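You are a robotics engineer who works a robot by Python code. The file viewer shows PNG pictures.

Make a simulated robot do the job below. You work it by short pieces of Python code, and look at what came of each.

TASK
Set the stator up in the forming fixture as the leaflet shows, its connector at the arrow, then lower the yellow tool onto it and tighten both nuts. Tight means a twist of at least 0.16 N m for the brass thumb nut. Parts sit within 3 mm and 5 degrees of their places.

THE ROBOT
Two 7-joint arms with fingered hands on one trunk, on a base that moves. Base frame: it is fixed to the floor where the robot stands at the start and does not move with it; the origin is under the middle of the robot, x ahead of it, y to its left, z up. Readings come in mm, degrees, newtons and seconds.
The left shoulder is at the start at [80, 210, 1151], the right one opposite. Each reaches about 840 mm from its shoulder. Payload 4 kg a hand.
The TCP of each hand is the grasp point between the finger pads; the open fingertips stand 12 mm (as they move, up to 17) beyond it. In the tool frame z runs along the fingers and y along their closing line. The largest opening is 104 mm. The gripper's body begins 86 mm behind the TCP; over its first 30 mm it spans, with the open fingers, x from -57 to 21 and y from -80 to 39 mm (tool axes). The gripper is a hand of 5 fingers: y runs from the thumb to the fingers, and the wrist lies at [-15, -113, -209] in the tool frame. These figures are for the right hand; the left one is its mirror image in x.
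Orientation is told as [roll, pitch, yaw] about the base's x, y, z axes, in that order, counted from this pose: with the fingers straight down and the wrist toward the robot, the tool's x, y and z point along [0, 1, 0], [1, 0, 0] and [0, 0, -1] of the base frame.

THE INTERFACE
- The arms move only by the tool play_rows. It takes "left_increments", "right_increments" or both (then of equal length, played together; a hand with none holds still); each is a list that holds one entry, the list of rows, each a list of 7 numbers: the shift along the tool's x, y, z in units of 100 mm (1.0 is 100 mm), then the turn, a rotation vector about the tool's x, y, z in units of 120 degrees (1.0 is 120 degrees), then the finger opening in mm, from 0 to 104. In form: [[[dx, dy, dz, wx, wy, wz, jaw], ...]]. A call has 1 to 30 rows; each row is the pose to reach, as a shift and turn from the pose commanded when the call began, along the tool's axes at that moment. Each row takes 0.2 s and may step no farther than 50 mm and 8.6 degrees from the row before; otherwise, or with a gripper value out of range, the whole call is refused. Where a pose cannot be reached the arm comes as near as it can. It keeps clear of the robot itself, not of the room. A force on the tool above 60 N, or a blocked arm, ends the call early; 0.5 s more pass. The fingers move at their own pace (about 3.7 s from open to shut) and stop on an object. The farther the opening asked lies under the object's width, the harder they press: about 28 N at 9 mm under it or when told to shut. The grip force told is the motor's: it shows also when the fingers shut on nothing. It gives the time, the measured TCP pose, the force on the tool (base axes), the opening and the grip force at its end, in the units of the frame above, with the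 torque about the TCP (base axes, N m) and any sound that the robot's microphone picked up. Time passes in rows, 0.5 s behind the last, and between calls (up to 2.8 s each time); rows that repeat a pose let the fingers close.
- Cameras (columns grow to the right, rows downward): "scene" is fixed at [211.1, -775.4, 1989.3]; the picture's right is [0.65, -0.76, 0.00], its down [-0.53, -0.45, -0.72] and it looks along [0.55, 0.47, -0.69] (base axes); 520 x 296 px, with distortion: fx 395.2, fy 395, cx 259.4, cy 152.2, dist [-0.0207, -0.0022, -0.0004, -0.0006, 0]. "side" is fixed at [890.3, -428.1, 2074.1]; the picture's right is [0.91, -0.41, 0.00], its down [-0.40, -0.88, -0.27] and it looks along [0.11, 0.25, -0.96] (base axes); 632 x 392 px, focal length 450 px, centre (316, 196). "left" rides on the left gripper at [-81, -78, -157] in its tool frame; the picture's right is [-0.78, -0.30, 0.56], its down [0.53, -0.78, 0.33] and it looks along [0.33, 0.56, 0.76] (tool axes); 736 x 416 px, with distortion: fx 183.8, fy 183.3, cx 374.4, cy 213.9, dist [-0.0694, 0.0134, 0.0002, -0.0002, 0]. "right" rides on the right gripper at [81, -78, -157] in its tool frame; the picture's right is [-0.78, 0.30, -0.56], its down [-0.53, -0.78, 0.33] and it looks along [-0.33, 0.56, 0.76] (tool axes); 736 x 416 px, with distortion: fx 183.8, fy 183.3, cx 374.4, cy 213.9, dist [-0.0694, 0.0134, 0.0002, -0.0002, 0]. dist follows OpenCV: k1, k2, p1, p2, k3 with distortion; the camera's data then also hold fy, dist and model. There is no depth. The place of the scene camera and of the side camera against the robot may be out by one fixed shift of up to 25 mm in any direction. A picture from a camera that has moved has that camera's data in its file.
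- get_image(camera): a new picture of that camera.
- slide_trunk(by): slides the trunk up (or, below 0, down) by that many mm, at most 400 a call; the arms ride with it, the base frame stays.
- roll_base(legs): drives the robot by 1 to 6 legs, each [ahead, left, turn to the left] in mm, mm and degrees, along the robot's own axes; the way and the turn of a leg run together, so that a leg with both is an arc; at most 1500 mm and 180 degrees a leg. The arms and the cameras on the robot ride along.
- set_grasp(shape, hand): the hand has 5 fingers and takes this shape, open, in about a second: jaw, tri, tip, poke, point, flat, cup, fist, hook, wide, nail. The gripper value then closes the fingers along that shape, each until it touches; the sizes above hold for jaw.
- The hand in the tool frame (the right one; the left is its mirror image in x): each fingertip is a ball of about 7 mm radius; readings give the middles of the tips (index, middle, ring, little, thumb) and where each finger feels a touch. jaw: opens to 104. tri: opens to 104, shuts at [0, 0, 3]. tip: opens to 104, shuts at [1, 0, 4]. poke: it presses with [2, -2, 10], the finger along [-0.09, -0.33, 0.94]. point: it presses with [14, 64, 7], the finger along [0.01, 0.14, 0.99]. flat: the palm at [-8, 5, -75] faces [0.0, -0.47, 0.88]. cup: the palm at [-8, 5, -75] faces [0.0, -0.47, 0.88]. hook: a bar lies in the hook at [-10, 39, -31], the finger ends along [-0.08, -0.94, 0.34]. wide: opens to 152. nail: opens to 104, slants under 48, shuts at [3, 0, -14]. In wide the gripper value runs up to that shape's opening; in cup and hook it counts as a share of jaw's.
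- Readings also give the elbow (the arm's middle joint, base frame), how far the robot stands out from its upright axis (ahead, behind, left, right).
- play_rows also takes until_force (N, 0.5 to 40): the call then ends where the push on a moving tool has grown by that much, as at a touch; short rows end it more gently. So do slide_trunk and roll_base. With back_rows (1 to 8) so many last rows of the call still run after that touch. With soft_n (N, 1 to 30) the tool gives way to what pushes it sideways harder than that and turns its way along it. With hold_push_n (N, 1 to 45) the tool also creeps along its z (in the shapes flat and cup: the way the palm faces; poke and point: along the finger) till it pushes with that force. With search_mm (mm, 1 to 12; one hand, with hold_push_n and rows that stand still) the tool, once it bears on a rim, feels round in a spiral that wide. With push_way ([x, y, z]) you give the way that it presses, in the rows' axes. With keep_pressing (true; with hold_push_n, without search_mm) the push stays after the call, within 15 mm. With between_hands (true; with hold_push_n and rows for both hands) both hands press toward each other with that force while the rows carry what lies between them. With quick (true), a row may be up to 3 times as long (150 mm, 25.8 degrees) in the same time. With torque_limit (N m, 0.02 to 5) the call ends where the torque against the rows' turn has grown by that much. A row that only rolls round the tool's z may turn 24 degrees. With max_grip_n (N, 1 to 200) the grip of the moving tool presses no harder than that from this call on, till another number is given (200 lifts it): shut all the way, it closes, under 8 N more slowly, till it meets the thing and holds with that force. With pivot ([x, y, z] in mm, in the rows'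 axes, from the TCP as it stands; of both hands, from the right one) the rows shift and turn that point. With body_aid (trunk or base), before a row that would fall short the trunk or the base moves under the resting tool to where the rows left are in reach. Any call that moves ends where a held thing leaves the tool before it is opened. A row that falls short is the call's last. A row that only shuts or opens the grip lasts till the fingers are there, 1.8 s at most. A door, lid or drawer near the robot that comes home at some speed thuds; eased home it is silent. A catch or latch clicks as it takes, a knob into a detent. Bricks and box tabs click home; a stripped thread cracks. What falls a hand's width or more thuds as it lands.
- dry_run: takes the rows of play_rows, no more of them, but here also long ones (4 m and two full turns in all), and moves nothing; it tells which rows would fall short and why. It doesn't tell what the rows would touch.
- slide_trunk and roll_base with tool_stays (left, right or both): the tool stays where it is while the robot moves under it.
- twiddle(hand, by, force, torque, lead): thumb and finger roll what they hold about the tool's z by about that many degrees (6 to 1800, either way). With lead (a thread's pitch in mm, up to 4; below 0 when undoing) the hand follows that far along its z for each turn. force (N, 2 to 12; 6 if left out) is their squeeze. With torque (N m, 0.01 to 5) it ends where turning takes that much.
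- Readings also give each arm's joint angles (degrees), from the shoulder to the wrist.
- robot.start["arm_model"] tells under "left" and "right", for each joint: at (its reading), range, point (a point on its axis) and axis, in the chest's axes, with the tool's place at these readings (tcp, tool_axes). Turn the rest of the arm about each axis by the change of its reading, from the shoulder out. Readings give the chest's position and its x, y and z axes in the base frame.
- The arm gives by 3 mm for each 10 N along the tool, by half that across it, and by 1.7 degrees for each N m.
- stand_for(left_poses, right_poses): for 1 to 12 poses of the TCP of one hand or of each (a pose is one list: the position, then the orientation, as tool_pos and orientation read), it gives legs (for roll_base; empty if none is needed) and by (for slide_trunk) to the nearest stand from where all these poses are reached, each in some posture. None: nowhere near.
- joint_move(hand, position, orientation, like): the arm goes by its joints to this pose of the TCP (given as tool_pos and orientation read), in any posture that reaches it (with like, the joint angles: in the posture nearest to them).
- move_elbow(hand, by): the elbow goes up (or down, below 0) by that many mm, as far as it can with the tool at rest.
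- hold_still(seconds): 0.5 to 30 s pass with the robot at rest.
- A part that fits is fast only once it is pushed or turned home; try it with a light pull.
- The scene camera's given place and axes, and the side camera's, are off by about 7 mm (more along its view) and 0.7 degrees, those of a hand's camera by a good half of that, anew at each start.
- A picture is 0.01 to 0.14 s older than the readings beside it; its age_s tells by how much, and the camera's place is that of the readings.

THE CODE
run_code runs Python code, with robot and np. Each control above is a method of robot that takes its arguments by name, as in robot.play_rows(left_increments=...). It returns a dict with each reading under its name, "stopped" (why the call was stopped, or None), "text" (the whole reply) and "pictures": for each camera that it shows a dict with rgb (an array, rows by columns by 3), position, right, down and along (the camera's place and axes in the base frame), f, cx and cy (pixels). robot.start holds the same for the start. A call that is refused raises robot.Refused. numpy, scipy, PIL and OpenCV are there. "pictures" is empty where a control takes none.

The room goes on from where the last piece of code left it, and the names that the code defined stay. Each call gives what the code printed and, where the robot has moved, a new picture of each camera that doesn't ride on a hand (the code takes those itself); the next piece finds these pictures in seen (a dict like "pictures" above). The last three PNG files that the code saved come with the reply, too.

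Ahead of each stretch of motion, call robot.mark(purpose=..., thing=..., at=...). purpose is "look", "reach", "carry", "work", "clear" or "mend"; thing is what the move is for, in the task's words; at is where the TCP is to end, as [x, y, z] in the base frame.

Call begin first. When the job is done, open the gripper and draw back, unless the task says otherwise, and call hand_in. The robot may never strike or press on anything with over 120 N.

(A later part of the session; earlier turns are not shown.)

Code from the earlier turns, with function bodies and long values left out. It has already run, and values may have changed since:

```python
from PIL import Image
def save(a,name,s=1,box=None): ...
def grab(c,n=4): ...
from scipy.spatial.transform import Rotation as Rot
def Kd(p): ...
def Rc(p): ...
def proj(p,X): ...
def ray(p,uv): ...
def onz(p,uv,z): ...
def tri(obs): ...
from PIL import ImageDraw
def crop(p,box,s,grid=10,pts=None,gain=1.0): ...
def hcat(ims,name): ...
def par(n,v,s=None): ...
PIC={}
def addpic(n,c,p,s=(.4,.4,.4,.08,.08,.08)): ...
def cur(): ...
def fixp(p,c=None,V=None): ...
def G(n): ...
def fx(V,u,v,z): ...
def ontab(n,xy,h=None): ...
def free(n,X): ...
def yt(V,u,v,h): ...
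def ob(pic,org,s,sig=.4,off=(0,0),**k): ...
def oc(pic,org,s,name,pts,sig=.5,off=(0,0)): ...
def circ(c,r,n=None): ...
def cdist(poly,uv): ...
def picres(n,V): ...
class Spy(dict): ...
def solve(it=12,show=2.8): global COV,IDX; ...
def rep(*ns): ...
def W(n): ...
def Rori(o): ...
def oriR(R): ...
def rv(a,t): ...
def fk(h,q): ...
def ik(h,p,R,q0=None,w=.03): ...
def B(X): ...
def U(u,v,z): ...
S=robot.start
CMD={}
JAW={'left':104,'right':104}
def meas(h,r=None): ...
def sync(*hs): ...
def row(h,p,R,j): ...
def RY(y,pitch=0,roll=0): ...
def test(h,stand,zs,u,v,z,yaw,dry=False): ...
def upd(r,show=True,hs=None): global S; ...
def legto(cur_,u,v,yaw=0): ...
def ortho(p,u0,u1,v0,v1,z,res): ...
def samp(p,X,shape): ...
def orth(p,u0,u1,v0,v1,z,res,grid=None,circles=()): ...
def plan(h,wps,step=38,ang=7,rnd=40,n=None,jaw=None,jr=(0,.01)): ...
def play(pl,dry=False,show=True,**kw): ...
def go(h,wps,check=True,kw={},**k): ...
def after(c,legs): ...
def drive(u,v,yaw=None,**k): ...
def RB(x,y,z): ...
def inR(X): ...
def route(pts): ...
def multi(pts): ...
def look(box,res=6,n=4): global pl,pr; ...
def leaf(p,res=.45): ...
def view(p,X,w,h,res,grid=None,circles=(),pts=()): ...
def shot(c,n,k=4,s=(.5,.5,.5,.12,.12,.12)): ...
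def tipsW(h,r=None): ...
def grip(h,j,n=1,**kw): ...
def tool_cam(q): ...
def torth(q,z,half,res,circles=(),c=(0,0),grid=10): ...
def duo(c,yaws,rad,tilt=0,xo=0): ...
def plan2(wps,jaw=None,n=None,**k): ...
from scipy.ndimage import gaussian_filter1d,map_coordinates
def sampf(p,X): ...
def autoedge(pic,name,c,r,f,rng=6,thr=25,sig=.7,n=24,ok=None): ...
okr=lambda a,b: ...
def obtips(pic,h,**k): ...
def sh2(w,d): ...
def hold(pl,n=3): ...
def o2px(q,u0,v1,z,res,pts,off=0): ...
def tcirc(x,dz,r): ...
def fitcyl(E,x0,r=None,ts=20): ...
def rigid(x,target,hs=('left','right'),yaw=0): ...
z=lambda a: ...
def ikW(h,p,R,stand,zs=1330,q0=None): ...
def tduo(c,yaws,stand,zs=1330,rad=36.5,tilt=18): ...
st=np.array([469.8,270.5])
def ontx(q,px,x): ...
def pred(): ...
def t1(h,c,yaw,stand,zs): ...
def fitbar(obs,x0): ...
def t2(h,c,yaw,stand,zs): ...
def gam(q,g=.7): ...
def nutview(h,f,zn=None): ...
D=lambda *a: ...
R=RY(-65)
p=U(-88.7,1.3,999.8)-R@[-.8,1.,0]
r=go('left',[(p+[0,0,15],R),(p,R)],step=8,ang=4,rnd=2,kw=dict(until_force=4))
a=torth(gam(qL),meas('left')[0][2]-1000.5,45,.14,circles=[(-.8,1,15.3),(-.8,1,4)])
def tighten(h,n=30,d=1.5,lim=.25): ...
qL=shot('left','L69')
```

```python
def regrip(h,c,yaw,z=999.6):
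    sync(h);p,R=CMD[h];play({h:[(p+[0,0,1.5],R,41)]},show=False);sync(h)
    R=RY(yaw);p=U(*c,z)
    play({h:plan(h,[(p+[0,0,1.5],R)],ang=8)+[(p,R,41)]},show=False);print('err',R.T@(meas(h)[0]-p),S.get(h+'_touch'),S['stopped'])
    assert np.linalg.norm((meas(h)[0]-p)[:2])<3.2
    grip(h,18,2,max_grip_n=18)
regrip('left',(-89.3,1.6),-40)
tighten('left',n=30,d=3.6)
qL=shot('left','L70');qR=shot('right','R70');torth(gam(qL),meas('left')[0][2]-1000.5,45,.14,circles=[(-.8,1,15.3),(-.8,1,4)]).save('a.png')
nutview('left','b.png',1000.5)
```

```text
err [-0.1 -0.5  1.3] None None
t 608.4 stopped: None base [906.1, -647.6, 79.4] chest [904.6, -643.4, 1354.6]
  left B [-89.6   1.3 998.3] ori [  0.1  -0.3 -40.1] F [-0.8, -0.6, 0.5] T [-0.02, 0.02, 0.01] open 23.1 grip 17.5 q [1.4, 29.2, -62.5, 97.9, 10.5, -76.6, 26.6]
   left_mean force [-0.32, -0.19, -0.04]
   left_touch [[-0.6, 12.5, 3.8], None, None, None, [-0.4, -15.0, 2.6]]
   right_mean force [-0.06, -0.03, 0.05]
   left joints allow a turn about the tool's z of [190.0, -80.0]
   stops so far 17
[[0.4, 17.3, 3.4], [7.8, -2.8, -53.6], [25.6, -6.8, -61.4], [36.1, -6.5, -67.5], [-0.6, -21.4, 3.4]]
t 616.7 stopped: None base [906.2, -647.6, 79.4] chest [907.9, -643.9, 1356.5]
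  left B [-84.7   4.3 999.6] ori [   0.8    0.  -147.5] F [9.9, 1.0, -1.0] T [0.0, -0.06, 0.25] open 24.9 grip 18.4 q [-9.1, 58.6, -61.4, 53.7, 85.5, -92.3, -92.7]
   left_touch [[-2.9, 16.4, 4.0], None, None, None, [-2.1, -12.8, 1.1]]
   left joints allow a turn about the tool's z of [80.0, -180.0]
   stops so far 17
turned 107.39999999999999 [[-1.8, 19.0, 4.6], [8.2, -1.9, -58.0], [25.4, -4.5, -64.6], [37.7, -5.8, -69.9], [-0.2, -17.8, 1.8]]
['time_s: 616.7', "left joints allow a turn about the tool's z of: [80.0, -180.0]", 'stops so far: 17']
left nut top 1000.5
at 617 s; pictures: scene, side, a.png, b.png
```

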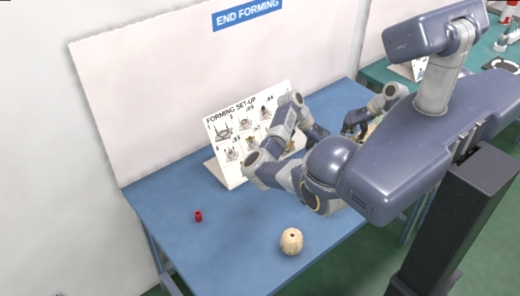

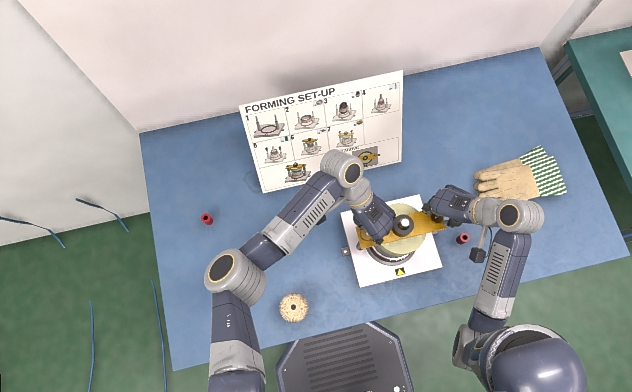

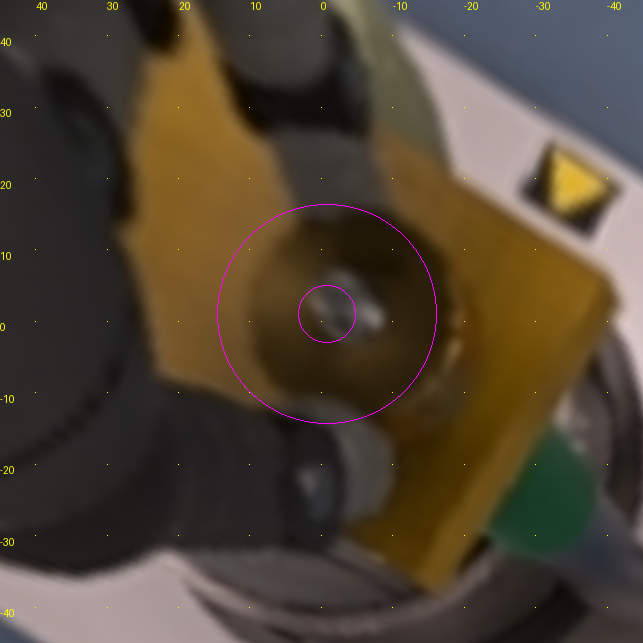

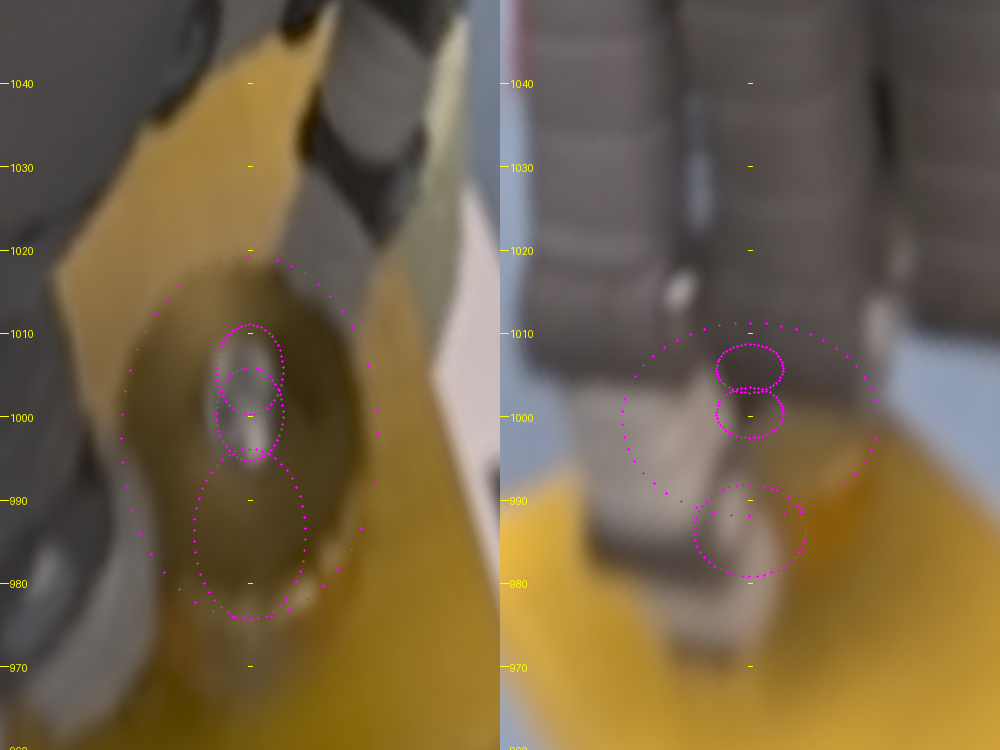

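```python
robot.mark(purpose='work',thing='right brass thumb nut',at=list(meas('right')[0]))
sync('right');p,R=CMD['right'];CMD['right']=(p+R@[-1.2,0,0],R)
grip('right',18,2,max_grip_n=22);print('left',S['left_torque'],S['left_mean force'],S['left_touch'])
tighten('right',n=14,d=1.5);print('left',S['left_torque'],S['left_ft_force'],S['left_touch'],B(S['left_tool_pos']))
qL=shot('left','L71');qR=shot('right','R71')
hcat([torth(gam(q),meas(h)[0][2]-1000.3,45,.14,circles=[(0,0,15.3),(0,0,4)]) for q,h in((qL,'left'),(qR,'right'))],'a.png')
```

```text
t 618.2 stopped: None base [906.1, -647.6, 79.4] chest [907.9, -643.8, 1356.5]
  right B [ 87.1  -0.5 998.7] ori [-0.3 -0.1 44.8] F [-1.5, -1.0, -0.2] T [0.0, 0.04, 0.06] open 22.3 grip 17.7 q [72.0, 12.1, -41.6, 107.4, 44.4, -100.2, -60.5]
   left_mean force [10.5, -0.14, -0.39]
   left_touch [[-3.2, 15.8, 4.3], None, None, None, [-2.2, -13.1, 2.2]]
   right_mean force [-0.03, 0.05, 0.11]
   right_touch [[-2.0, 14.3, 3.4], None, None, None, [-0.3, -13.4, 3.0]]
   right joints allow a turn about the tool's z of [120.0, -170.0]
   stops so far 17
[[0.4, 19.3, 4.3], [-8.3, -3.5, -54.5], [-25.7, -6.8, -61.7], [-36.2, -7.4, -68.2], [-0.3, -19.0, 3.8]]
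left [0.01, -0.05, 0.2] [10.5, -0.14, -0.39] [[-3.2, 15.8, 4.3], None, None, None, [-2.2, -13.1, 2.2]]
t 622.3 stopped: None base [906.2, -647.6, 79.4] chest [906.4, -643.7, 1355.7]
  right B [ 87.   -1.2 999.4] ori [-0.1 -0.1 23.7] F [-4.2, 0.2, -0.2] T [0.1, 0.0, -0.02] open 22.1 grip 13.3 q [72.0, 2.5, -40.1, 115.1, 31.2, -92.8, -46.9]
   left_touch [[-3.2, 16.1, 3.8], None, None, None, [-2.1, -13.5, 1.4]]
   right_touch [[-1.6, 15.2, 4.2], None, None, None, [3.8, -13.1, 3.0]]
   right joints allow a turn about the tool's z of [100.0, -190.0]
   stops so far 17
turned 21.10000000000001 [[0.4, 19.3, 4.3], [-7.9, -2.4, -58.0], [-24.8, -4.1, -66.1], [-36.8, -5.8, -70.4], [5.6, -18.8, 3.4]]
['time_s: 622.3', "right joints allow a turn about the tool's z of: [100.0, -190.0]", 'stops so far: 17']
left [0.01, -0.06, 0.22] [11.1, -0.6, 0.2] [[-3.2, 16.1, 3.8], None, None, None, [-2.1, -13.5, 1.4]] [-84.7   4.3 999.9]
at 622 s; pictures: scene, side, a.png
```

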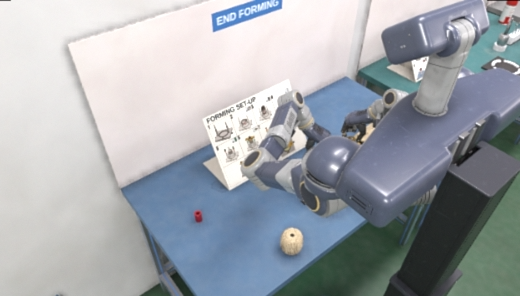

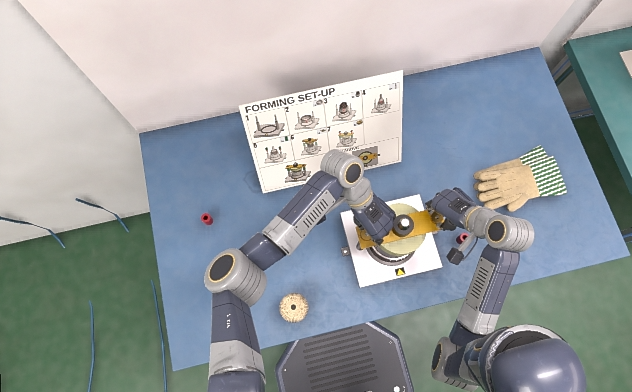

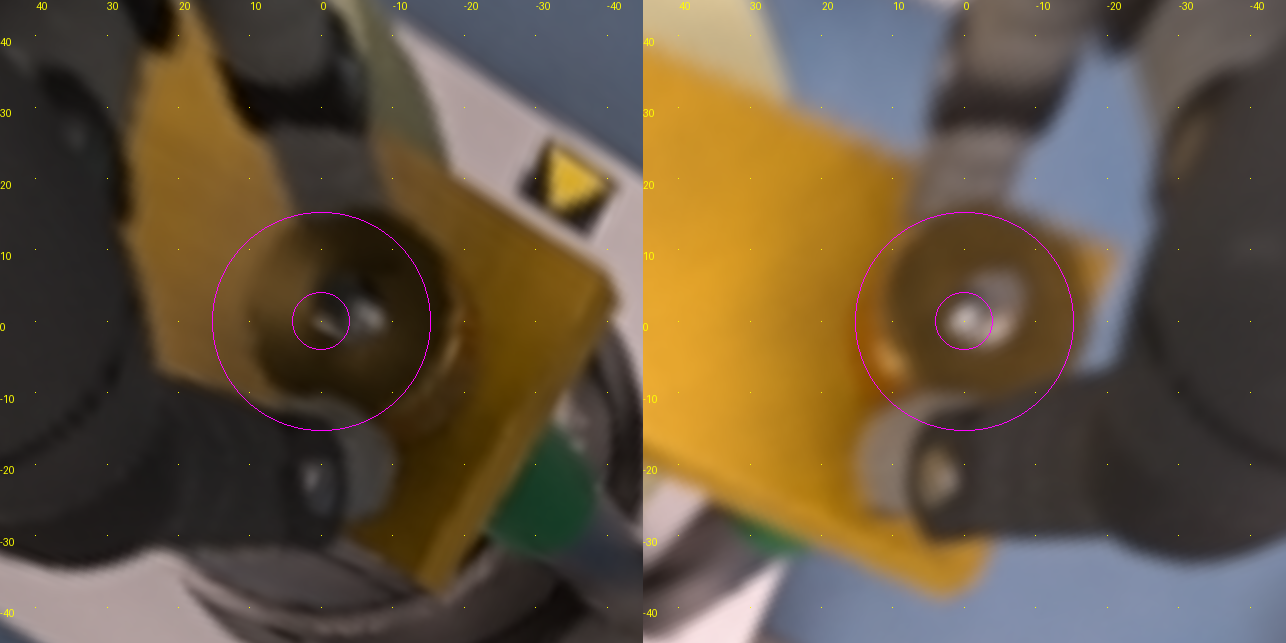

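```python
robot.mark(purpose='work',thing='brass thumb nuts',at=list(U(-89,1.5,999.5)))
sync();play({h:[(CMD[h][0]+[0,0,1.5],CMD[h][1],41)] for h in CMD});sync()
tg={'left':(U(-89.2,1.4,1001),RY(-105)),'right':(U(88.3,.7,1001),RY(100))}
pl=plan2([tg],ang=8)
for h in pl: pl[h].append((tg[h][0]-[0,0,1.5],tg[h][1],41))
if play(pl,dry=True): play(pl)
qL=shot('left','L72');qR=shot('right','R72')
hcat([torth(gam(q),meas(h)[0][2]-1000,45,.14,circles=[(0,0,15.3),(0,0,4)]) for q,h in((qL,'left'),(qR,'right'))],'a.png')
nutview('left','b.png',1000);nutview('right','c.png',1000)
```

```text
t 623.7 stopped: None base [906.1, -647.6, 79.4] chest [904.2, -642.9, 1355.6]
  left B [ -87.3    2.4 1001.3] ori [   0.5    0.3 -148. ] F [0.1, 0.3, -0.3] T [0.01, 0.01, -0.01] open 38.8 grip 0.0 q [-9.3, 58.9, -61.5, 53.5, 85.4, -92.9, -92.6]
  right B [  85.9   -1.7 1001.2] ori [-0.3  0.  23.7] F [0.1, -0.1, -0.2] T [-0.02, 0.01, -0.01] open 40.7 grip 0.1 q [71.9, 3.1, -40.1, 115.1, 31.5, -92.9, -46.6]
   left joints allow a turn about the tool's z of [80.0, -180.0]
   right joints allow a turn about the tool's z of [100.0, -190.0]
   stops so far 17
dry 13 every row is in reach
t 626.8 stopped: None base [906.1, -647.6, 79.4] chest [905.0, -643.9, 1354.7]
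  left B [-88.8   2.3 999.4] ori [  -0.2    0.2 -105.2] F [0.6, -0.2, -0.3] T [-0.02, -0.02, 0.01] open 39.3 grip 0.0 q [4.9, 46.5, -63.1, 77.8, 68.5, -75.3, -48.9]
  right B [ 89.9   0.3 999.9] ori [ -0.1   0.1 100.1] F [0.4, -0.7, -0.7] T [0.02, 0.02, 0.02] open 40.7 grip 0.0 q [68.4, 41.7, -62.5, 84.4, 75.3, -108.4, -92.4]
   left joints allow a turn about the tool's z of [120.0, -140.0]
   right joints allow a turn about the tool's z of [180.0, -110.0]
   stops so far 17
left nut top 1000
right nut top 1000
at 627 s; pictures: scene, side, a.png, b.png, c.png
```

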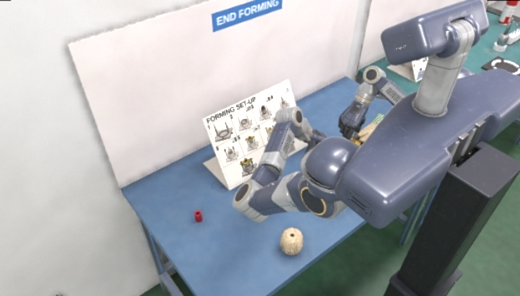

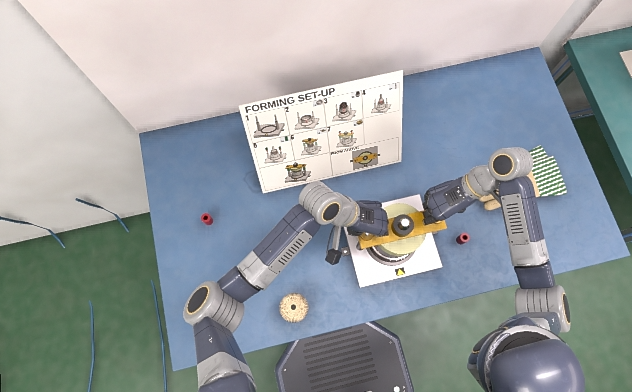

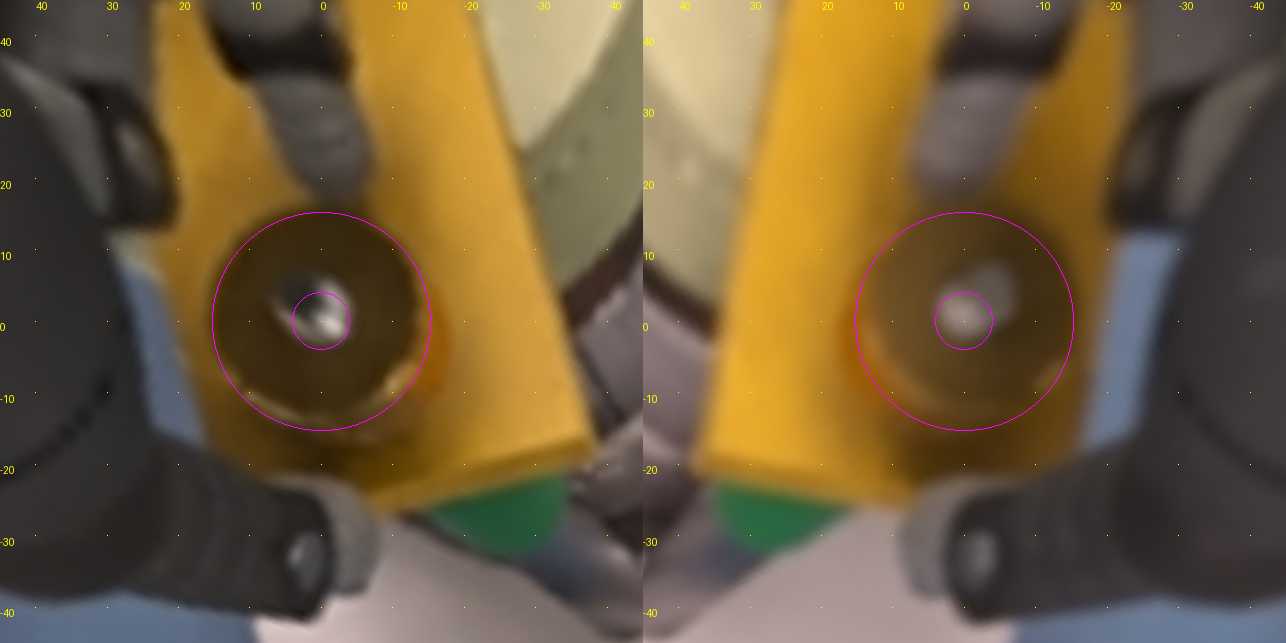

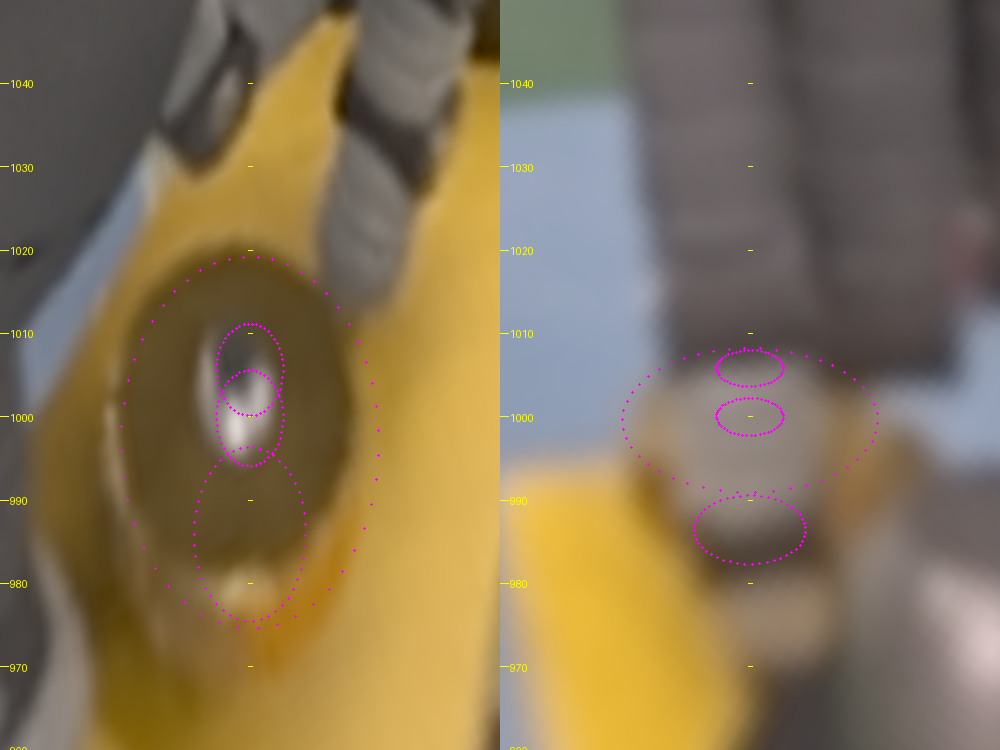

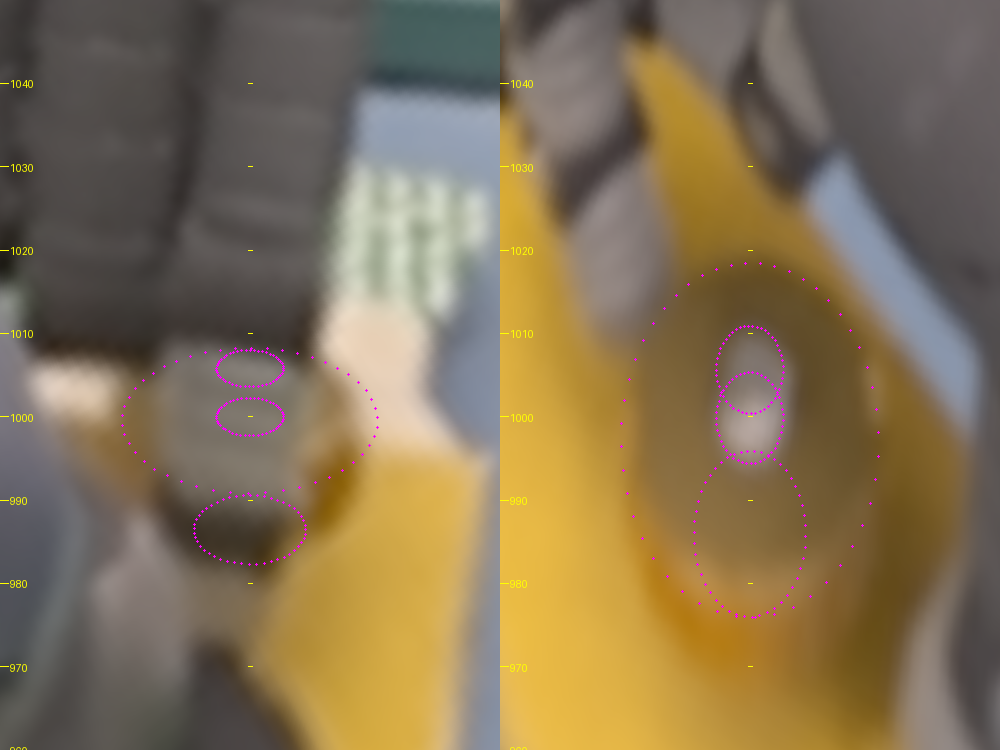

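```python
robot.mark(purpose='work',thing='right brass thumb nut',at=list(meas('right')[0]))
sync();grip('right',10,2,max_grip_n=26)
tighten('right',n=28,d=3,lim=.28)
qR=shot('right','R73');torth(gam(qR),meas('right')[0][2]-1000,45,.14,circles=[(0,0,15.3),(0,0,4)]).save('a.png')
```

```text
t 628.3 stopped: None base [906.1, -647.6, 79.4] chest [903.7, -644.6, 1354.8]
  right B [ 88.3  -0.2 999.2] ori [  0.    0.  100.1] F [-2.3, 0.0, 0.8] T [-0.04, -0.02, 0.05] open 23.1 grip 26.0 q [68.4, 41.5, -62.5, 84.4, 75.3, -108.4, -92.5]
   left_mean force [-0.1, 0.19, 0.62]
   left_touch [[-2.4, 30.4, 13.6], None, None, None, None]
   right_mean force [-1.44, -0.24, 0.07]
   right_touch [[0.5, 15.0, 4.2], None, None, None, [-1.2, -13.8, 2.0]]
   right joints allow a turn about the tool's z of [180.0, -110.0]
   stops so far 17
[[0.5, 19.1, 4.0], [-7.6, -3.7, -54.9], [-25.0, -5.3, -62.6], [-36.0, -6.6, -67.7], [-1.2, -18.2, 1.6]]
t 634.4 stopped: None base [906.1, -647.6, 79.4] chest [903.2, -645.1, 1354.8]
  right B [ 89.8  -0.  999. ] ori [-0.1 -0.4 15.7] F [-0.2, -2.4, 0.0] T [-0.04, -0.02, 0.0] open 22.3 grip 25.3 q [91.6, 0.2, -59.9, 116.8, 26.6, -89.5, -41.1]
   right_touch [[-0.6, 14.2, 2.9], None, None, None, [-0.4, -14.6, 3.4]]
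   right joints allow a turn about the tool's z of [90.0, -200.0]
   stops so far 17
turned 84.4 [[-0.5, 18.0, 2.9], [-7.4, -1.6, -59.5], [-24.1, -4.1, -66.1], [-37.6, -5.7, -70.5], [1.5, -19.9, 3.3]]
['time_s: 634.4', "right joints allow a turn about the tool's z of: [90.0, -200.0]", 'stops so far: 17']
at 634 s; pictures: scene, side, a.png
```

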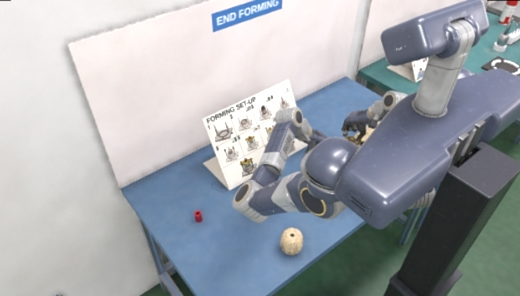

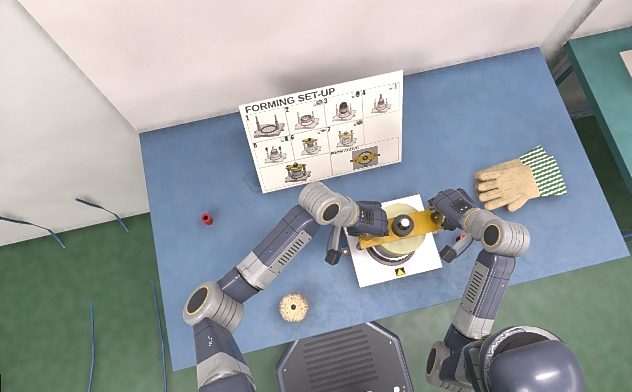

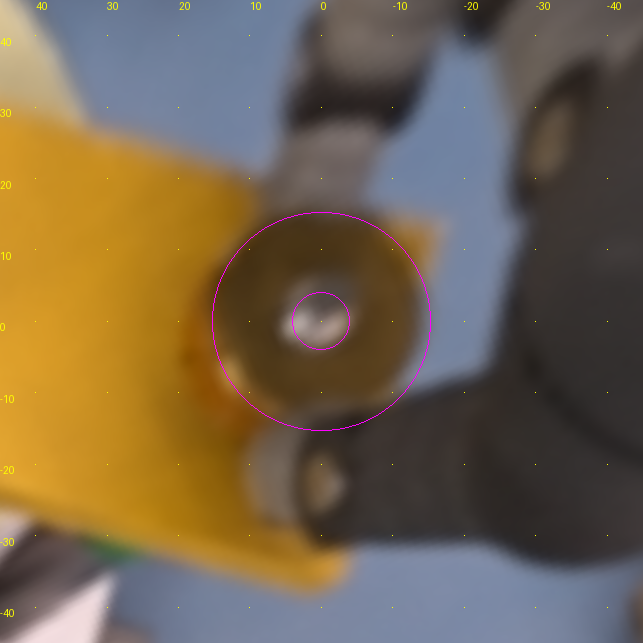

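```python
def regrip(h,c,yaw,z=999.6):
    sync(h);p,R=CMD[h];play({h:[(p+[0,0,1.5],R,41)]},show=False);sync(h)
    R=RY(yaw);p=U(*c,z)
    play({h:plan(h,[(p+[0,0,1.5],R)],ang=8)+[(p,R,41)]},show=False);print('err',R.T@(meas(h)[0]-p),S.get(h+'_touch'),S['stopped'])
    assert np.linalg.norm((meas(h)[0]-p)[:2])<2.6
    grip(h,10,2,max_grip_n=26)
regrip('right',(88.6,.2),110)
tighten('right',n=30,d=3.6,lim=.28)
qR=shot('right','R74');qL=shot('left','L74');torth(gam(qR),meas('right')[0][2]-1000,45,.14,circles=[(0,0,15.3),(0,0,4)]).save('a.png')
nutview('right','c.png',1000)
```

```text
err [-0.3  1.5  1.6] None None
t 640.0 stopped: None base [906.1, -647.6, 79.4] chest [903.8, -643.8, 1354.2]
  right B [ 86.9   0.1 997.7] ori [   0.2   -0.2 -250.1] F [0.3, -1.1, 0.2] T [-0.03, 0.02, -0.03] open 23.8 grip 25.7 q [68.7, 52.4, -76.0, 81.1, 87.4, -102.9, -98.1]
   left_mean force [0.1, -0.16, 0.35]
   right_mean force [-0.28, -0.04, 0.16]
   right_touch [[2.7, 15.1, 2.6], None, None, None, [-1.1, -13.9, 2.2]]
   right joints allow a turn about the tool's z of [190.0, -100.0]
   stops so far 17
[[1.4, 18.9, 3.0], [-8.8, -3.8, -55.7], [-24.0, -7.1, -62.4], [-35.6, -7.9, -68.2], [-1.2, -18.4, 2.8]]
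t 649.1 stopped: stopped in row 30 (right hand): the torque grew by the amount asked; the commanded pose is now the measured one base [906.2, -647.6, 79.4] chest [903.5, -644.1, 1355.6]
  right B [ 87.    0.2 997.9] ori [0.5 0.  3.5] F [3.2, 0.5, 0.4] T [0.0, -0.01, 0.28] open 22.2 grip 25.4 q [99.7, -9.7, -66.6, 119.9, 13.7, -86.6, -36.3]
   right_touch [[0.4, 13.8, 2.4], None, None, None, [0.6, -15.1, 3.8]]
   right joints allow a turn about the tool's z of [80.0, -210.0]
   stops so far 17
   stopped in row 30 (right hand) the torque grew by the amount asked; the commanded pose is now the measured one
turned -253.6 [[0.8, 18.2, 3.2], [-8.9, -2.3, -58.8], [-24.4, -4.2, -65.1], [-37.0, -4.8, -70.2], [-1.4, -18.7, 3.1]]
['time_s: 649.1', "right joints allow a turn about the tool's z of: [80.0, -210.0]", 'stops so far: 17', 'stopped in row 30 (right hand): the torque grew by the amount asked; the commanded pose is now the measured one']
right nut top 1000
at 649 s; pictures: scene, side, a.png, c.png
```

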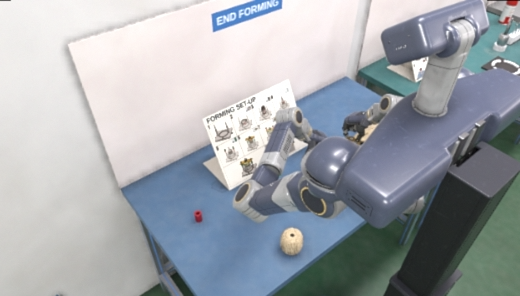

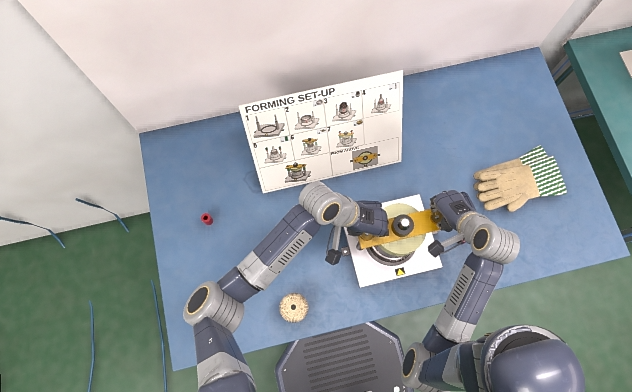

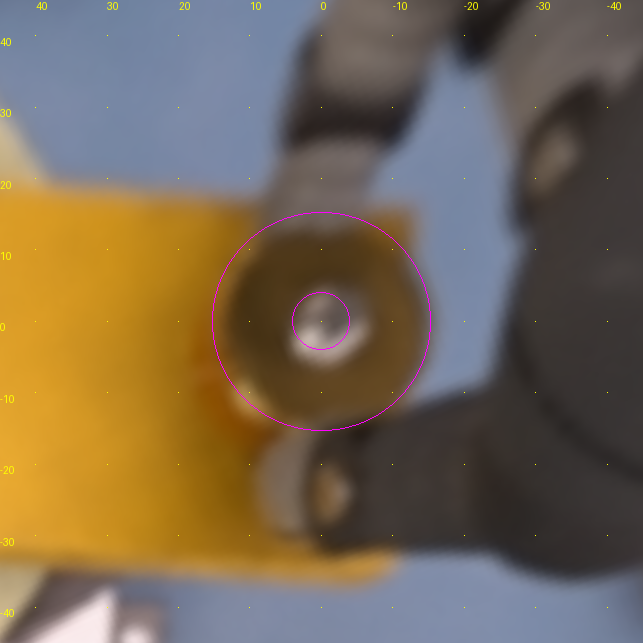

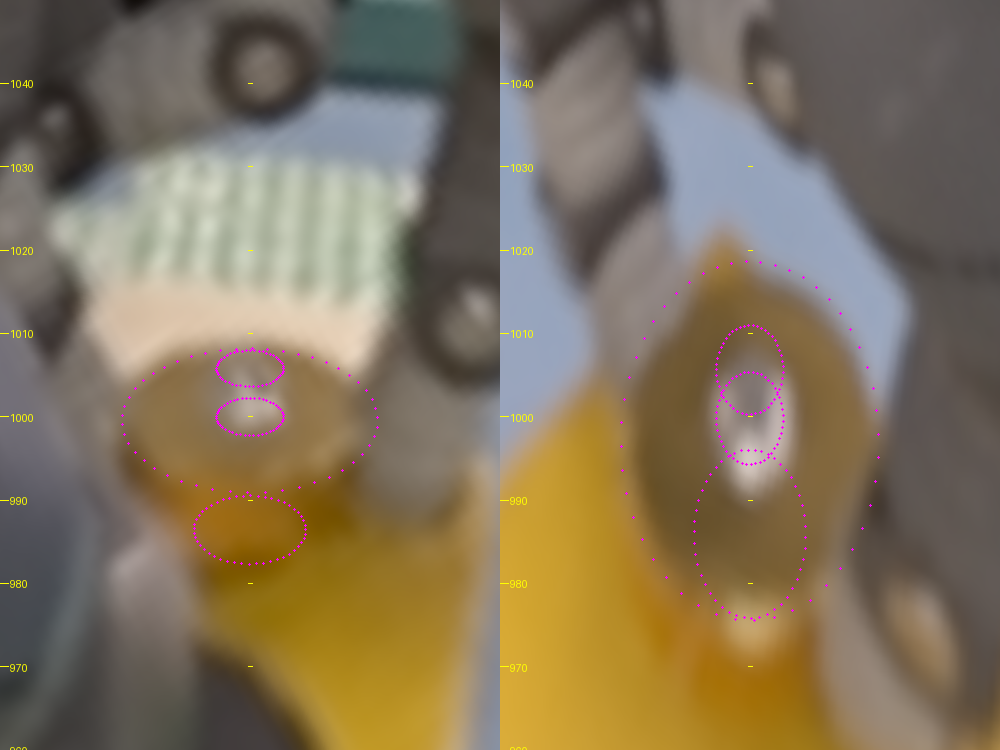

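```python
robot.mark(purpose='work',thing='left brass thumb nut',at=list(meas('left')[0]))
sync();CMD['left']=(CMD['left'][0]+[0,0,.5],CMD['left'][1]);grip('left',10,2,max_grip_n=26);print('right',S['right_torque'],S.get('right_touch'))
tighten('left',n=24,d=2,lim=.27);print('right',S['right_torque'],S.get('right_touch'))
qL=shot('left','L75');torth(gam(qL),meas('left')[0][2]-1000,45,.14,circles=[(0,0,15.3),(0,0,4)]).save('a.png')
```

```text
t 650.4 stopped: None base [906.1, -647.6, 79.4] chest [903.4, -643.8, 1355.6]
  left B [-89.1   2.7 998.4] ori [  -0.2    0.1 -105.2] F [1.2, 2.2, 1.6] T [-0.06, -0.05, 0.03] open 21.7 grip 11.5 q [5.0, 46.3, -63.1, 77.8, 68.5, -75.2, -49.0]
   left_mean force [0.41, 0.71, 1.07]
   left_touch [[-0.8, 16.1, 4.9], None, None, None, [-0.6, -13.7, 3.4]]
   right_mean force [2.25, -0.01, 0.01]
   right_touch [[0.8, 13.9, 2.9], None, None, None, [0.0, -15.0, 3.6]]
   left joints allow a turn about the tool's z of [120.0, -140.0]
   stops so far 17
[[-0.3, 19.1, 3.1], [8.8, -3.6, -52.5], [25.3, -6.8, -60.0], [35.9, -6.7, -66.4], [0.0, -18.9, 2.4]]
right [0.01, 0.0, 0.23] [[0.8, 13.9, 2.9], None, None, None, [0.0, -15.0, 3.6]]
t 655.2 stopped: stopped in row 12 (left hand): the torque grew by the amount asked; the commanded pose is now the measured one base [906.1, -647.6, 79.4] chest [904.4, -644.2, 1354.7]
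  left B [-86.4   4.7 998.3] ori [   0.    0. -127.] F [3.7, 3.5, -0.2] T [0.01, -0.06, 0.24] open 23.3 grip 26.2 q [-2.4, 52.9, -60.8, 64.6, 79.5, -83.7, -72.7]
   left_touch [[-1.6, 16.1, 4.1], None, None, None, [-2.0, -11.7, 2.4]]
   right_touch [[-0.5, 14.2, 3.1], None, None, None, [1.0, -15.7, 3.1]]
   left joints allow a turn about the tool's z of [100.0, -160.0]
   stops so far 17
   stopped in row 12 (left hand) the torque grew by the amount asked; the commanded pose is now the measured one
turned 21.8 [[-0.3, 19.1, 3.1], [8.2, -1.9, -58.9], [25.6, -4.8, -66.3], [37.4, -5.2, -70.6], [-1.1, -16.7, 1.9]]
['time_s: 655.2', "left joints allow a turn about the tool's z of: [100.0, -160.0]", 'stops so far: 17', 'stopped in row 12 (left hand): the torque grew by the amount asked; the commanded pose is now the measured one']
right [0.04, 0.01, 0.21] [[-0.5, 14.2, 3.1], None, None, None, [1.0, -15.7, 3.1]]
at 655 s; pictures: scene, side, a.png
```

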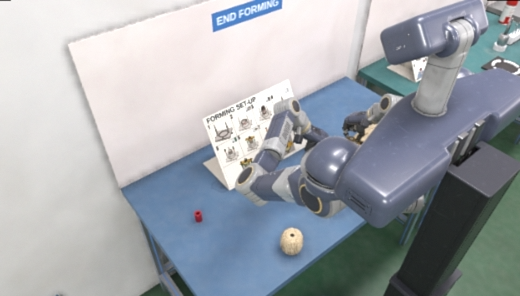

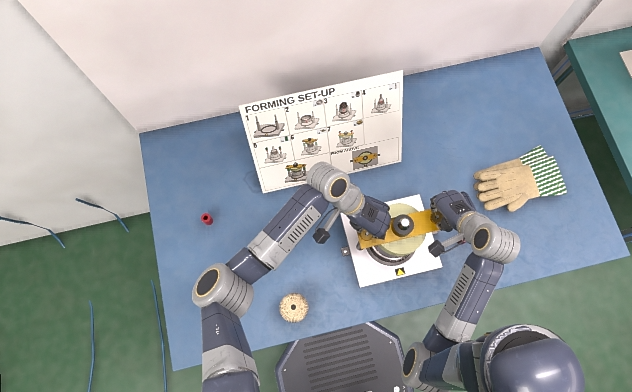

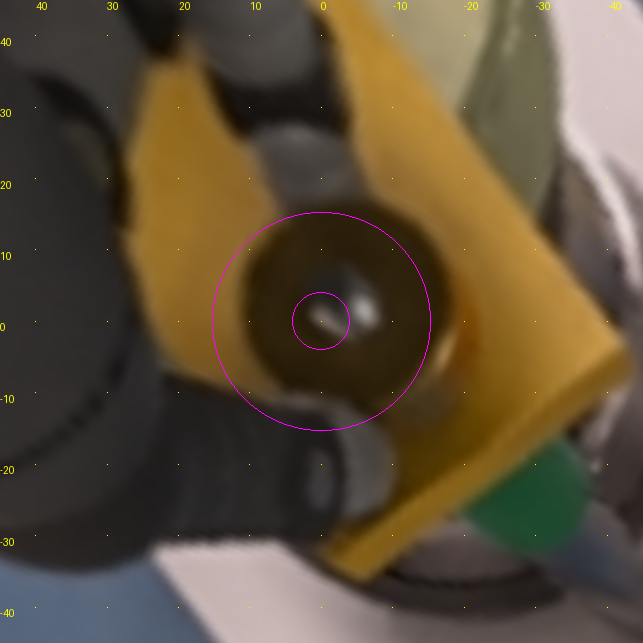

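```python
robot.mark(purpose='clear',thing='brass thumb nuts',at=list(U(-190,-220,1050)))
sync();play({h:[(CMD[h][0]+[0,0,1.5],CMD[h][1],46)] for h in CMD},max_grip_n=200);sync()
up=sh2(CMD,np.array([0,0,52.]))
pl=plan2([up,{'left':(U(-190,0,1050),RY(-60)),'right':(U(190,0,1050),RY(45))}],jaw=80,jr=(.5,.9),rnd=15)
if play(pl,dry=True):
    r=play(pl)
    shot('left','L76');shot('right','R76')
    if not r['stopped']: drive(-197,-600,0)
qL=shot('left','L77');qR=shot('right','R77');qS=shot('side','S77');qC=shot('scene','C77')
hcat([view(gam(G(n),.8),U(0,0,930),270,290,.4,grid=20) for n in('L76','R76')],'a.png')
cp=[U(0,-53,z_) for z_ in(913,921,929)]+[U(0,-92,823.4)]
hcat([view(gam(q,.7),U(0,0,920),270,290,.4,grid=20,pts=cp) for q in(qL,qR)],'b.png')
print([n for n in PIC if PIC[n][0]=='side'][:3])
n0=[n for n in PIC if PIC[n][0]=='side'][0]
hcat([crop(G(n),(130,30,632,380),1.45,grid=0) for n in(n0,'S77')],'c.png')
```

```text
t 656.0 stopped: None base [906.1, -647.6, 79.4] chest [903.2, -643.2, 1355.5]
  left B [ -89.1    3.3 1000.5] ori [  -0.2    0.  -127.4] F [0.2, 0.4, -1.1] T [0.0, -0.02, -0.04] open 30.0 grip 0.1 q [-2.4, 52.9, -60.8, 64.8, 79.6, -84.2, -72.7]
  right B [  88.1   -0.8 1001.6] ori [0.6 0.1 3.4] F [0.2, 0.4, -0.4] T [-0.03, -0.02, 0.03] open 30.2 grip 0.1 q [97.7, -8.6, -65.2, 120.3, 14.4, -87.0, -35.0]
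   left joints allow a turn about the tool's z of [100.0, -160.0]
   right joints allow a turn about the tool's z of [80.0, -210.0]
   stops so far 17
dry 13 every row is in reach
t 659.2 stopped: None base [906.1, -647.6, 79.4] chest [904.3, -645.4, 1355.9]
  left B [-189.4    1.6 1049.8] ori [ -0.2  -0.3 -60.1] F [-0.5, -0.9, -0.7] T [0.01, -0.01, 0.01] open 83.1 grip 0.1 q [29.4, 30.8, -66.4, 111.0, 38.1, -82.9, -7.5]
  right B [ 189.6   -1.  1048.1] ori [-0.2 -0.1 45. ] F [-0.5, -0.4, -0.1] T [-0.03, -0.02, 0.0] open 79.6 grip 0.1 q [85.3, 36.7, -51.0, 95.6, 66.4, -100.0, -58.6]
   left joints allow a turn about the tool's z of [190.0, -80.0]
   right joints allow a turn about the tool's z of [130.0, -140.0]
   stops so far 17
leg [-208.2   -0.3   -0. ] t 661.4 None at [-201.4 -598.    79.3] [866.7, -845.7, 1355.2]
['side0', 'S40', 'S34']
at 661 s; pictures: scene, side, a.png, b.png, c.png
```

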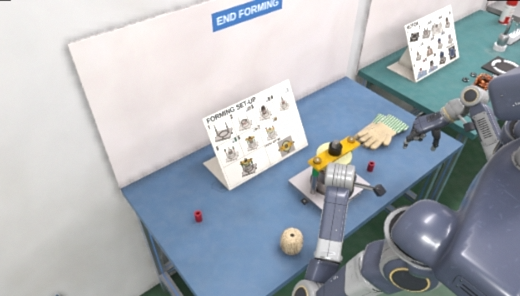

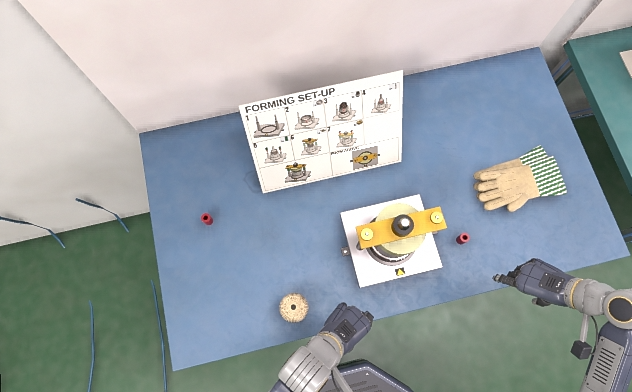

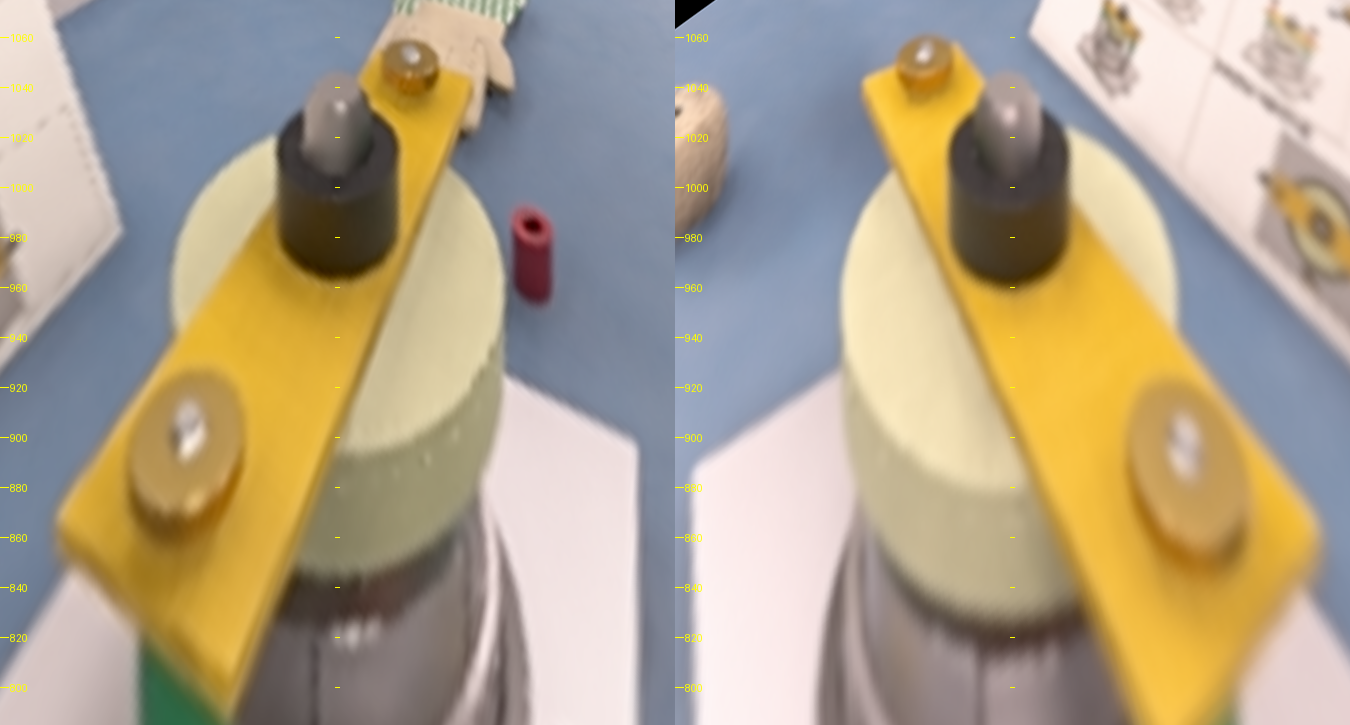

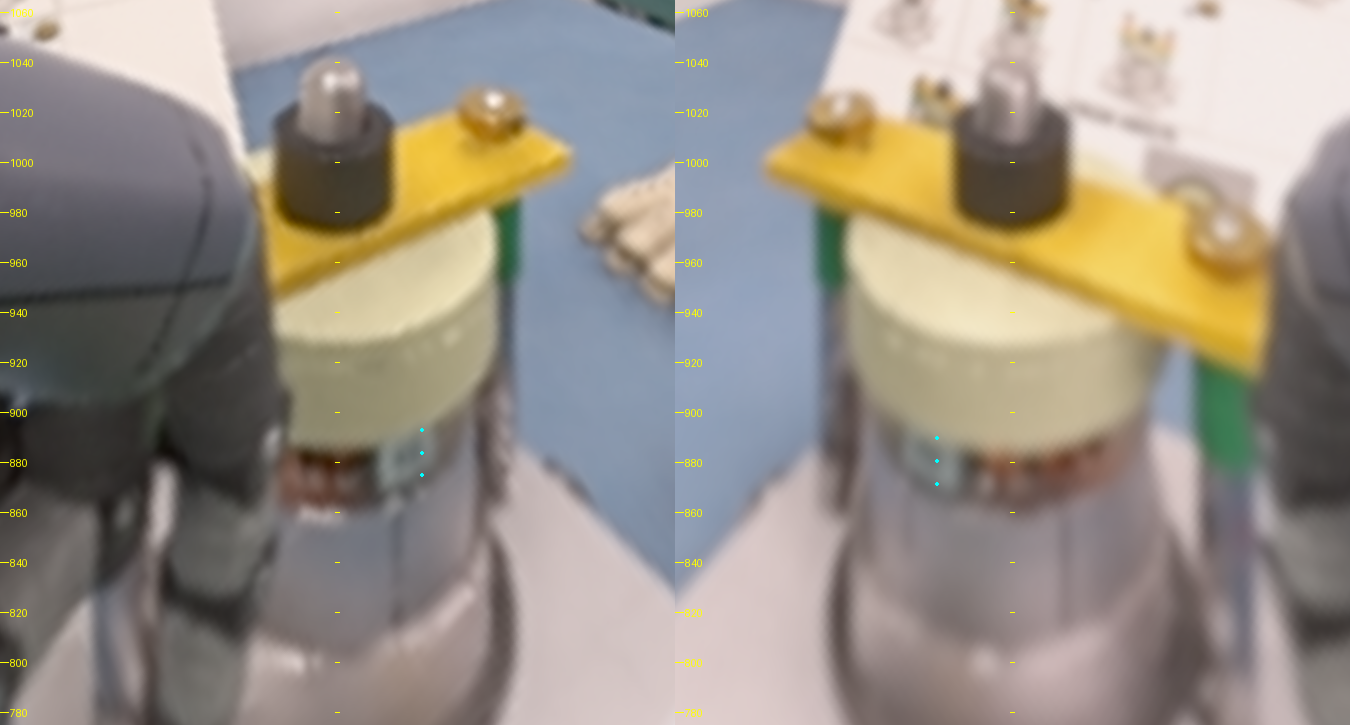

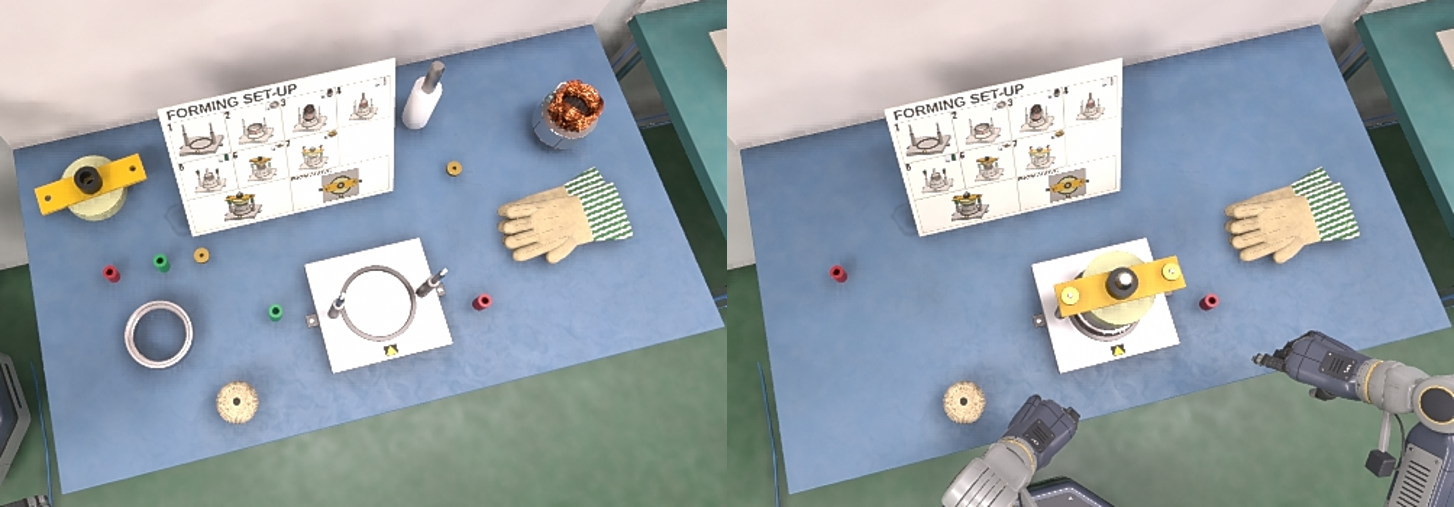

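```python
def unwrap(q,c,r,a0,a1,z0,z1,res=.2,g=.7):
    A,Z=np.meshgrid(np.arange(a0,a1,res*.6),np.arange(z1,z0,-res))
    f=cur()['fix'];a=np.radians(A.ravel()+f[2]);C=U(*c,0)
    im=samp(gam(q,g),np.c_[C[0]+r*np.cos(a),C[1]+r*np.sin(a),Z.ravel()],A.shape);return im,A[0]
def groove(n,c,z0,z1,a):
    im,A=unwrap(G(n),c,56.7,a-9,a+9,z0,z1);s=im.astype(float).mean((0,2));s=gaussian_filter1d(s,4)-gaussian_filter1d(s,25);return A[10:-10][s[10:-10].argmin()]
for n,a in(('L30',260),('R30',20),('L31',200),('L36',200),('R36',20),('L50',260),('L76',200),('R76',320),('L77',260),('R77',320)):
    print(n,round((groove(n,(0,0),875,900,a)-240)%60+240,1),end='; ')
print('\nbench',groove('L21',st,845,875,221),groove('L22',st,845,875,221),groove('L23',st,845,875,221),groove('R21',st,845,875,341)-120,groove('R23',st,845,875,341)-120)
ims=[]
for n,c,a,z0 in(('L22',st,229,878),('L30',(0,0),270,906),('L77',(0,0),270,906),('R77',(0,0),270,906)):
    im,A=unwrap(G(n),c,54.5,a-30,a+30,z0-22,z0+32,.15);im=Image.fromarray(im);d=ImageDraw.Draw(im)
    for t in range(-25,30,5):
        x=(t+30)/.09;d.line([(x,0),(x,14 if t else im.height)],fill=(255,0,255));d.text((x+2,14),str(a+t),fill=(255,255,0))
    ims.append(im)
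hcat(ims[:2],'a.png');hcat(ims[2:],'b.png')
hcat([orth(G(n),-45,45,-125,-55,823.4,.25,grid=10,circles=[(0,-92,1)]) for n in('L30','L77','R77','L76')],'c.png')
```

```text
L30 258.9; R30 263.0; L31 260.1; L36 259.8; R36 259.9; L50 259.2; L76 259.4; R76 258.4; L77 256.9; R77 258.7; 
bench 221.36000000000035 219.5600000000003 219.9200000000003 221.00000000000034 221.24000000000035
at 661 s; pictures: a.png, b.png, c.png
```

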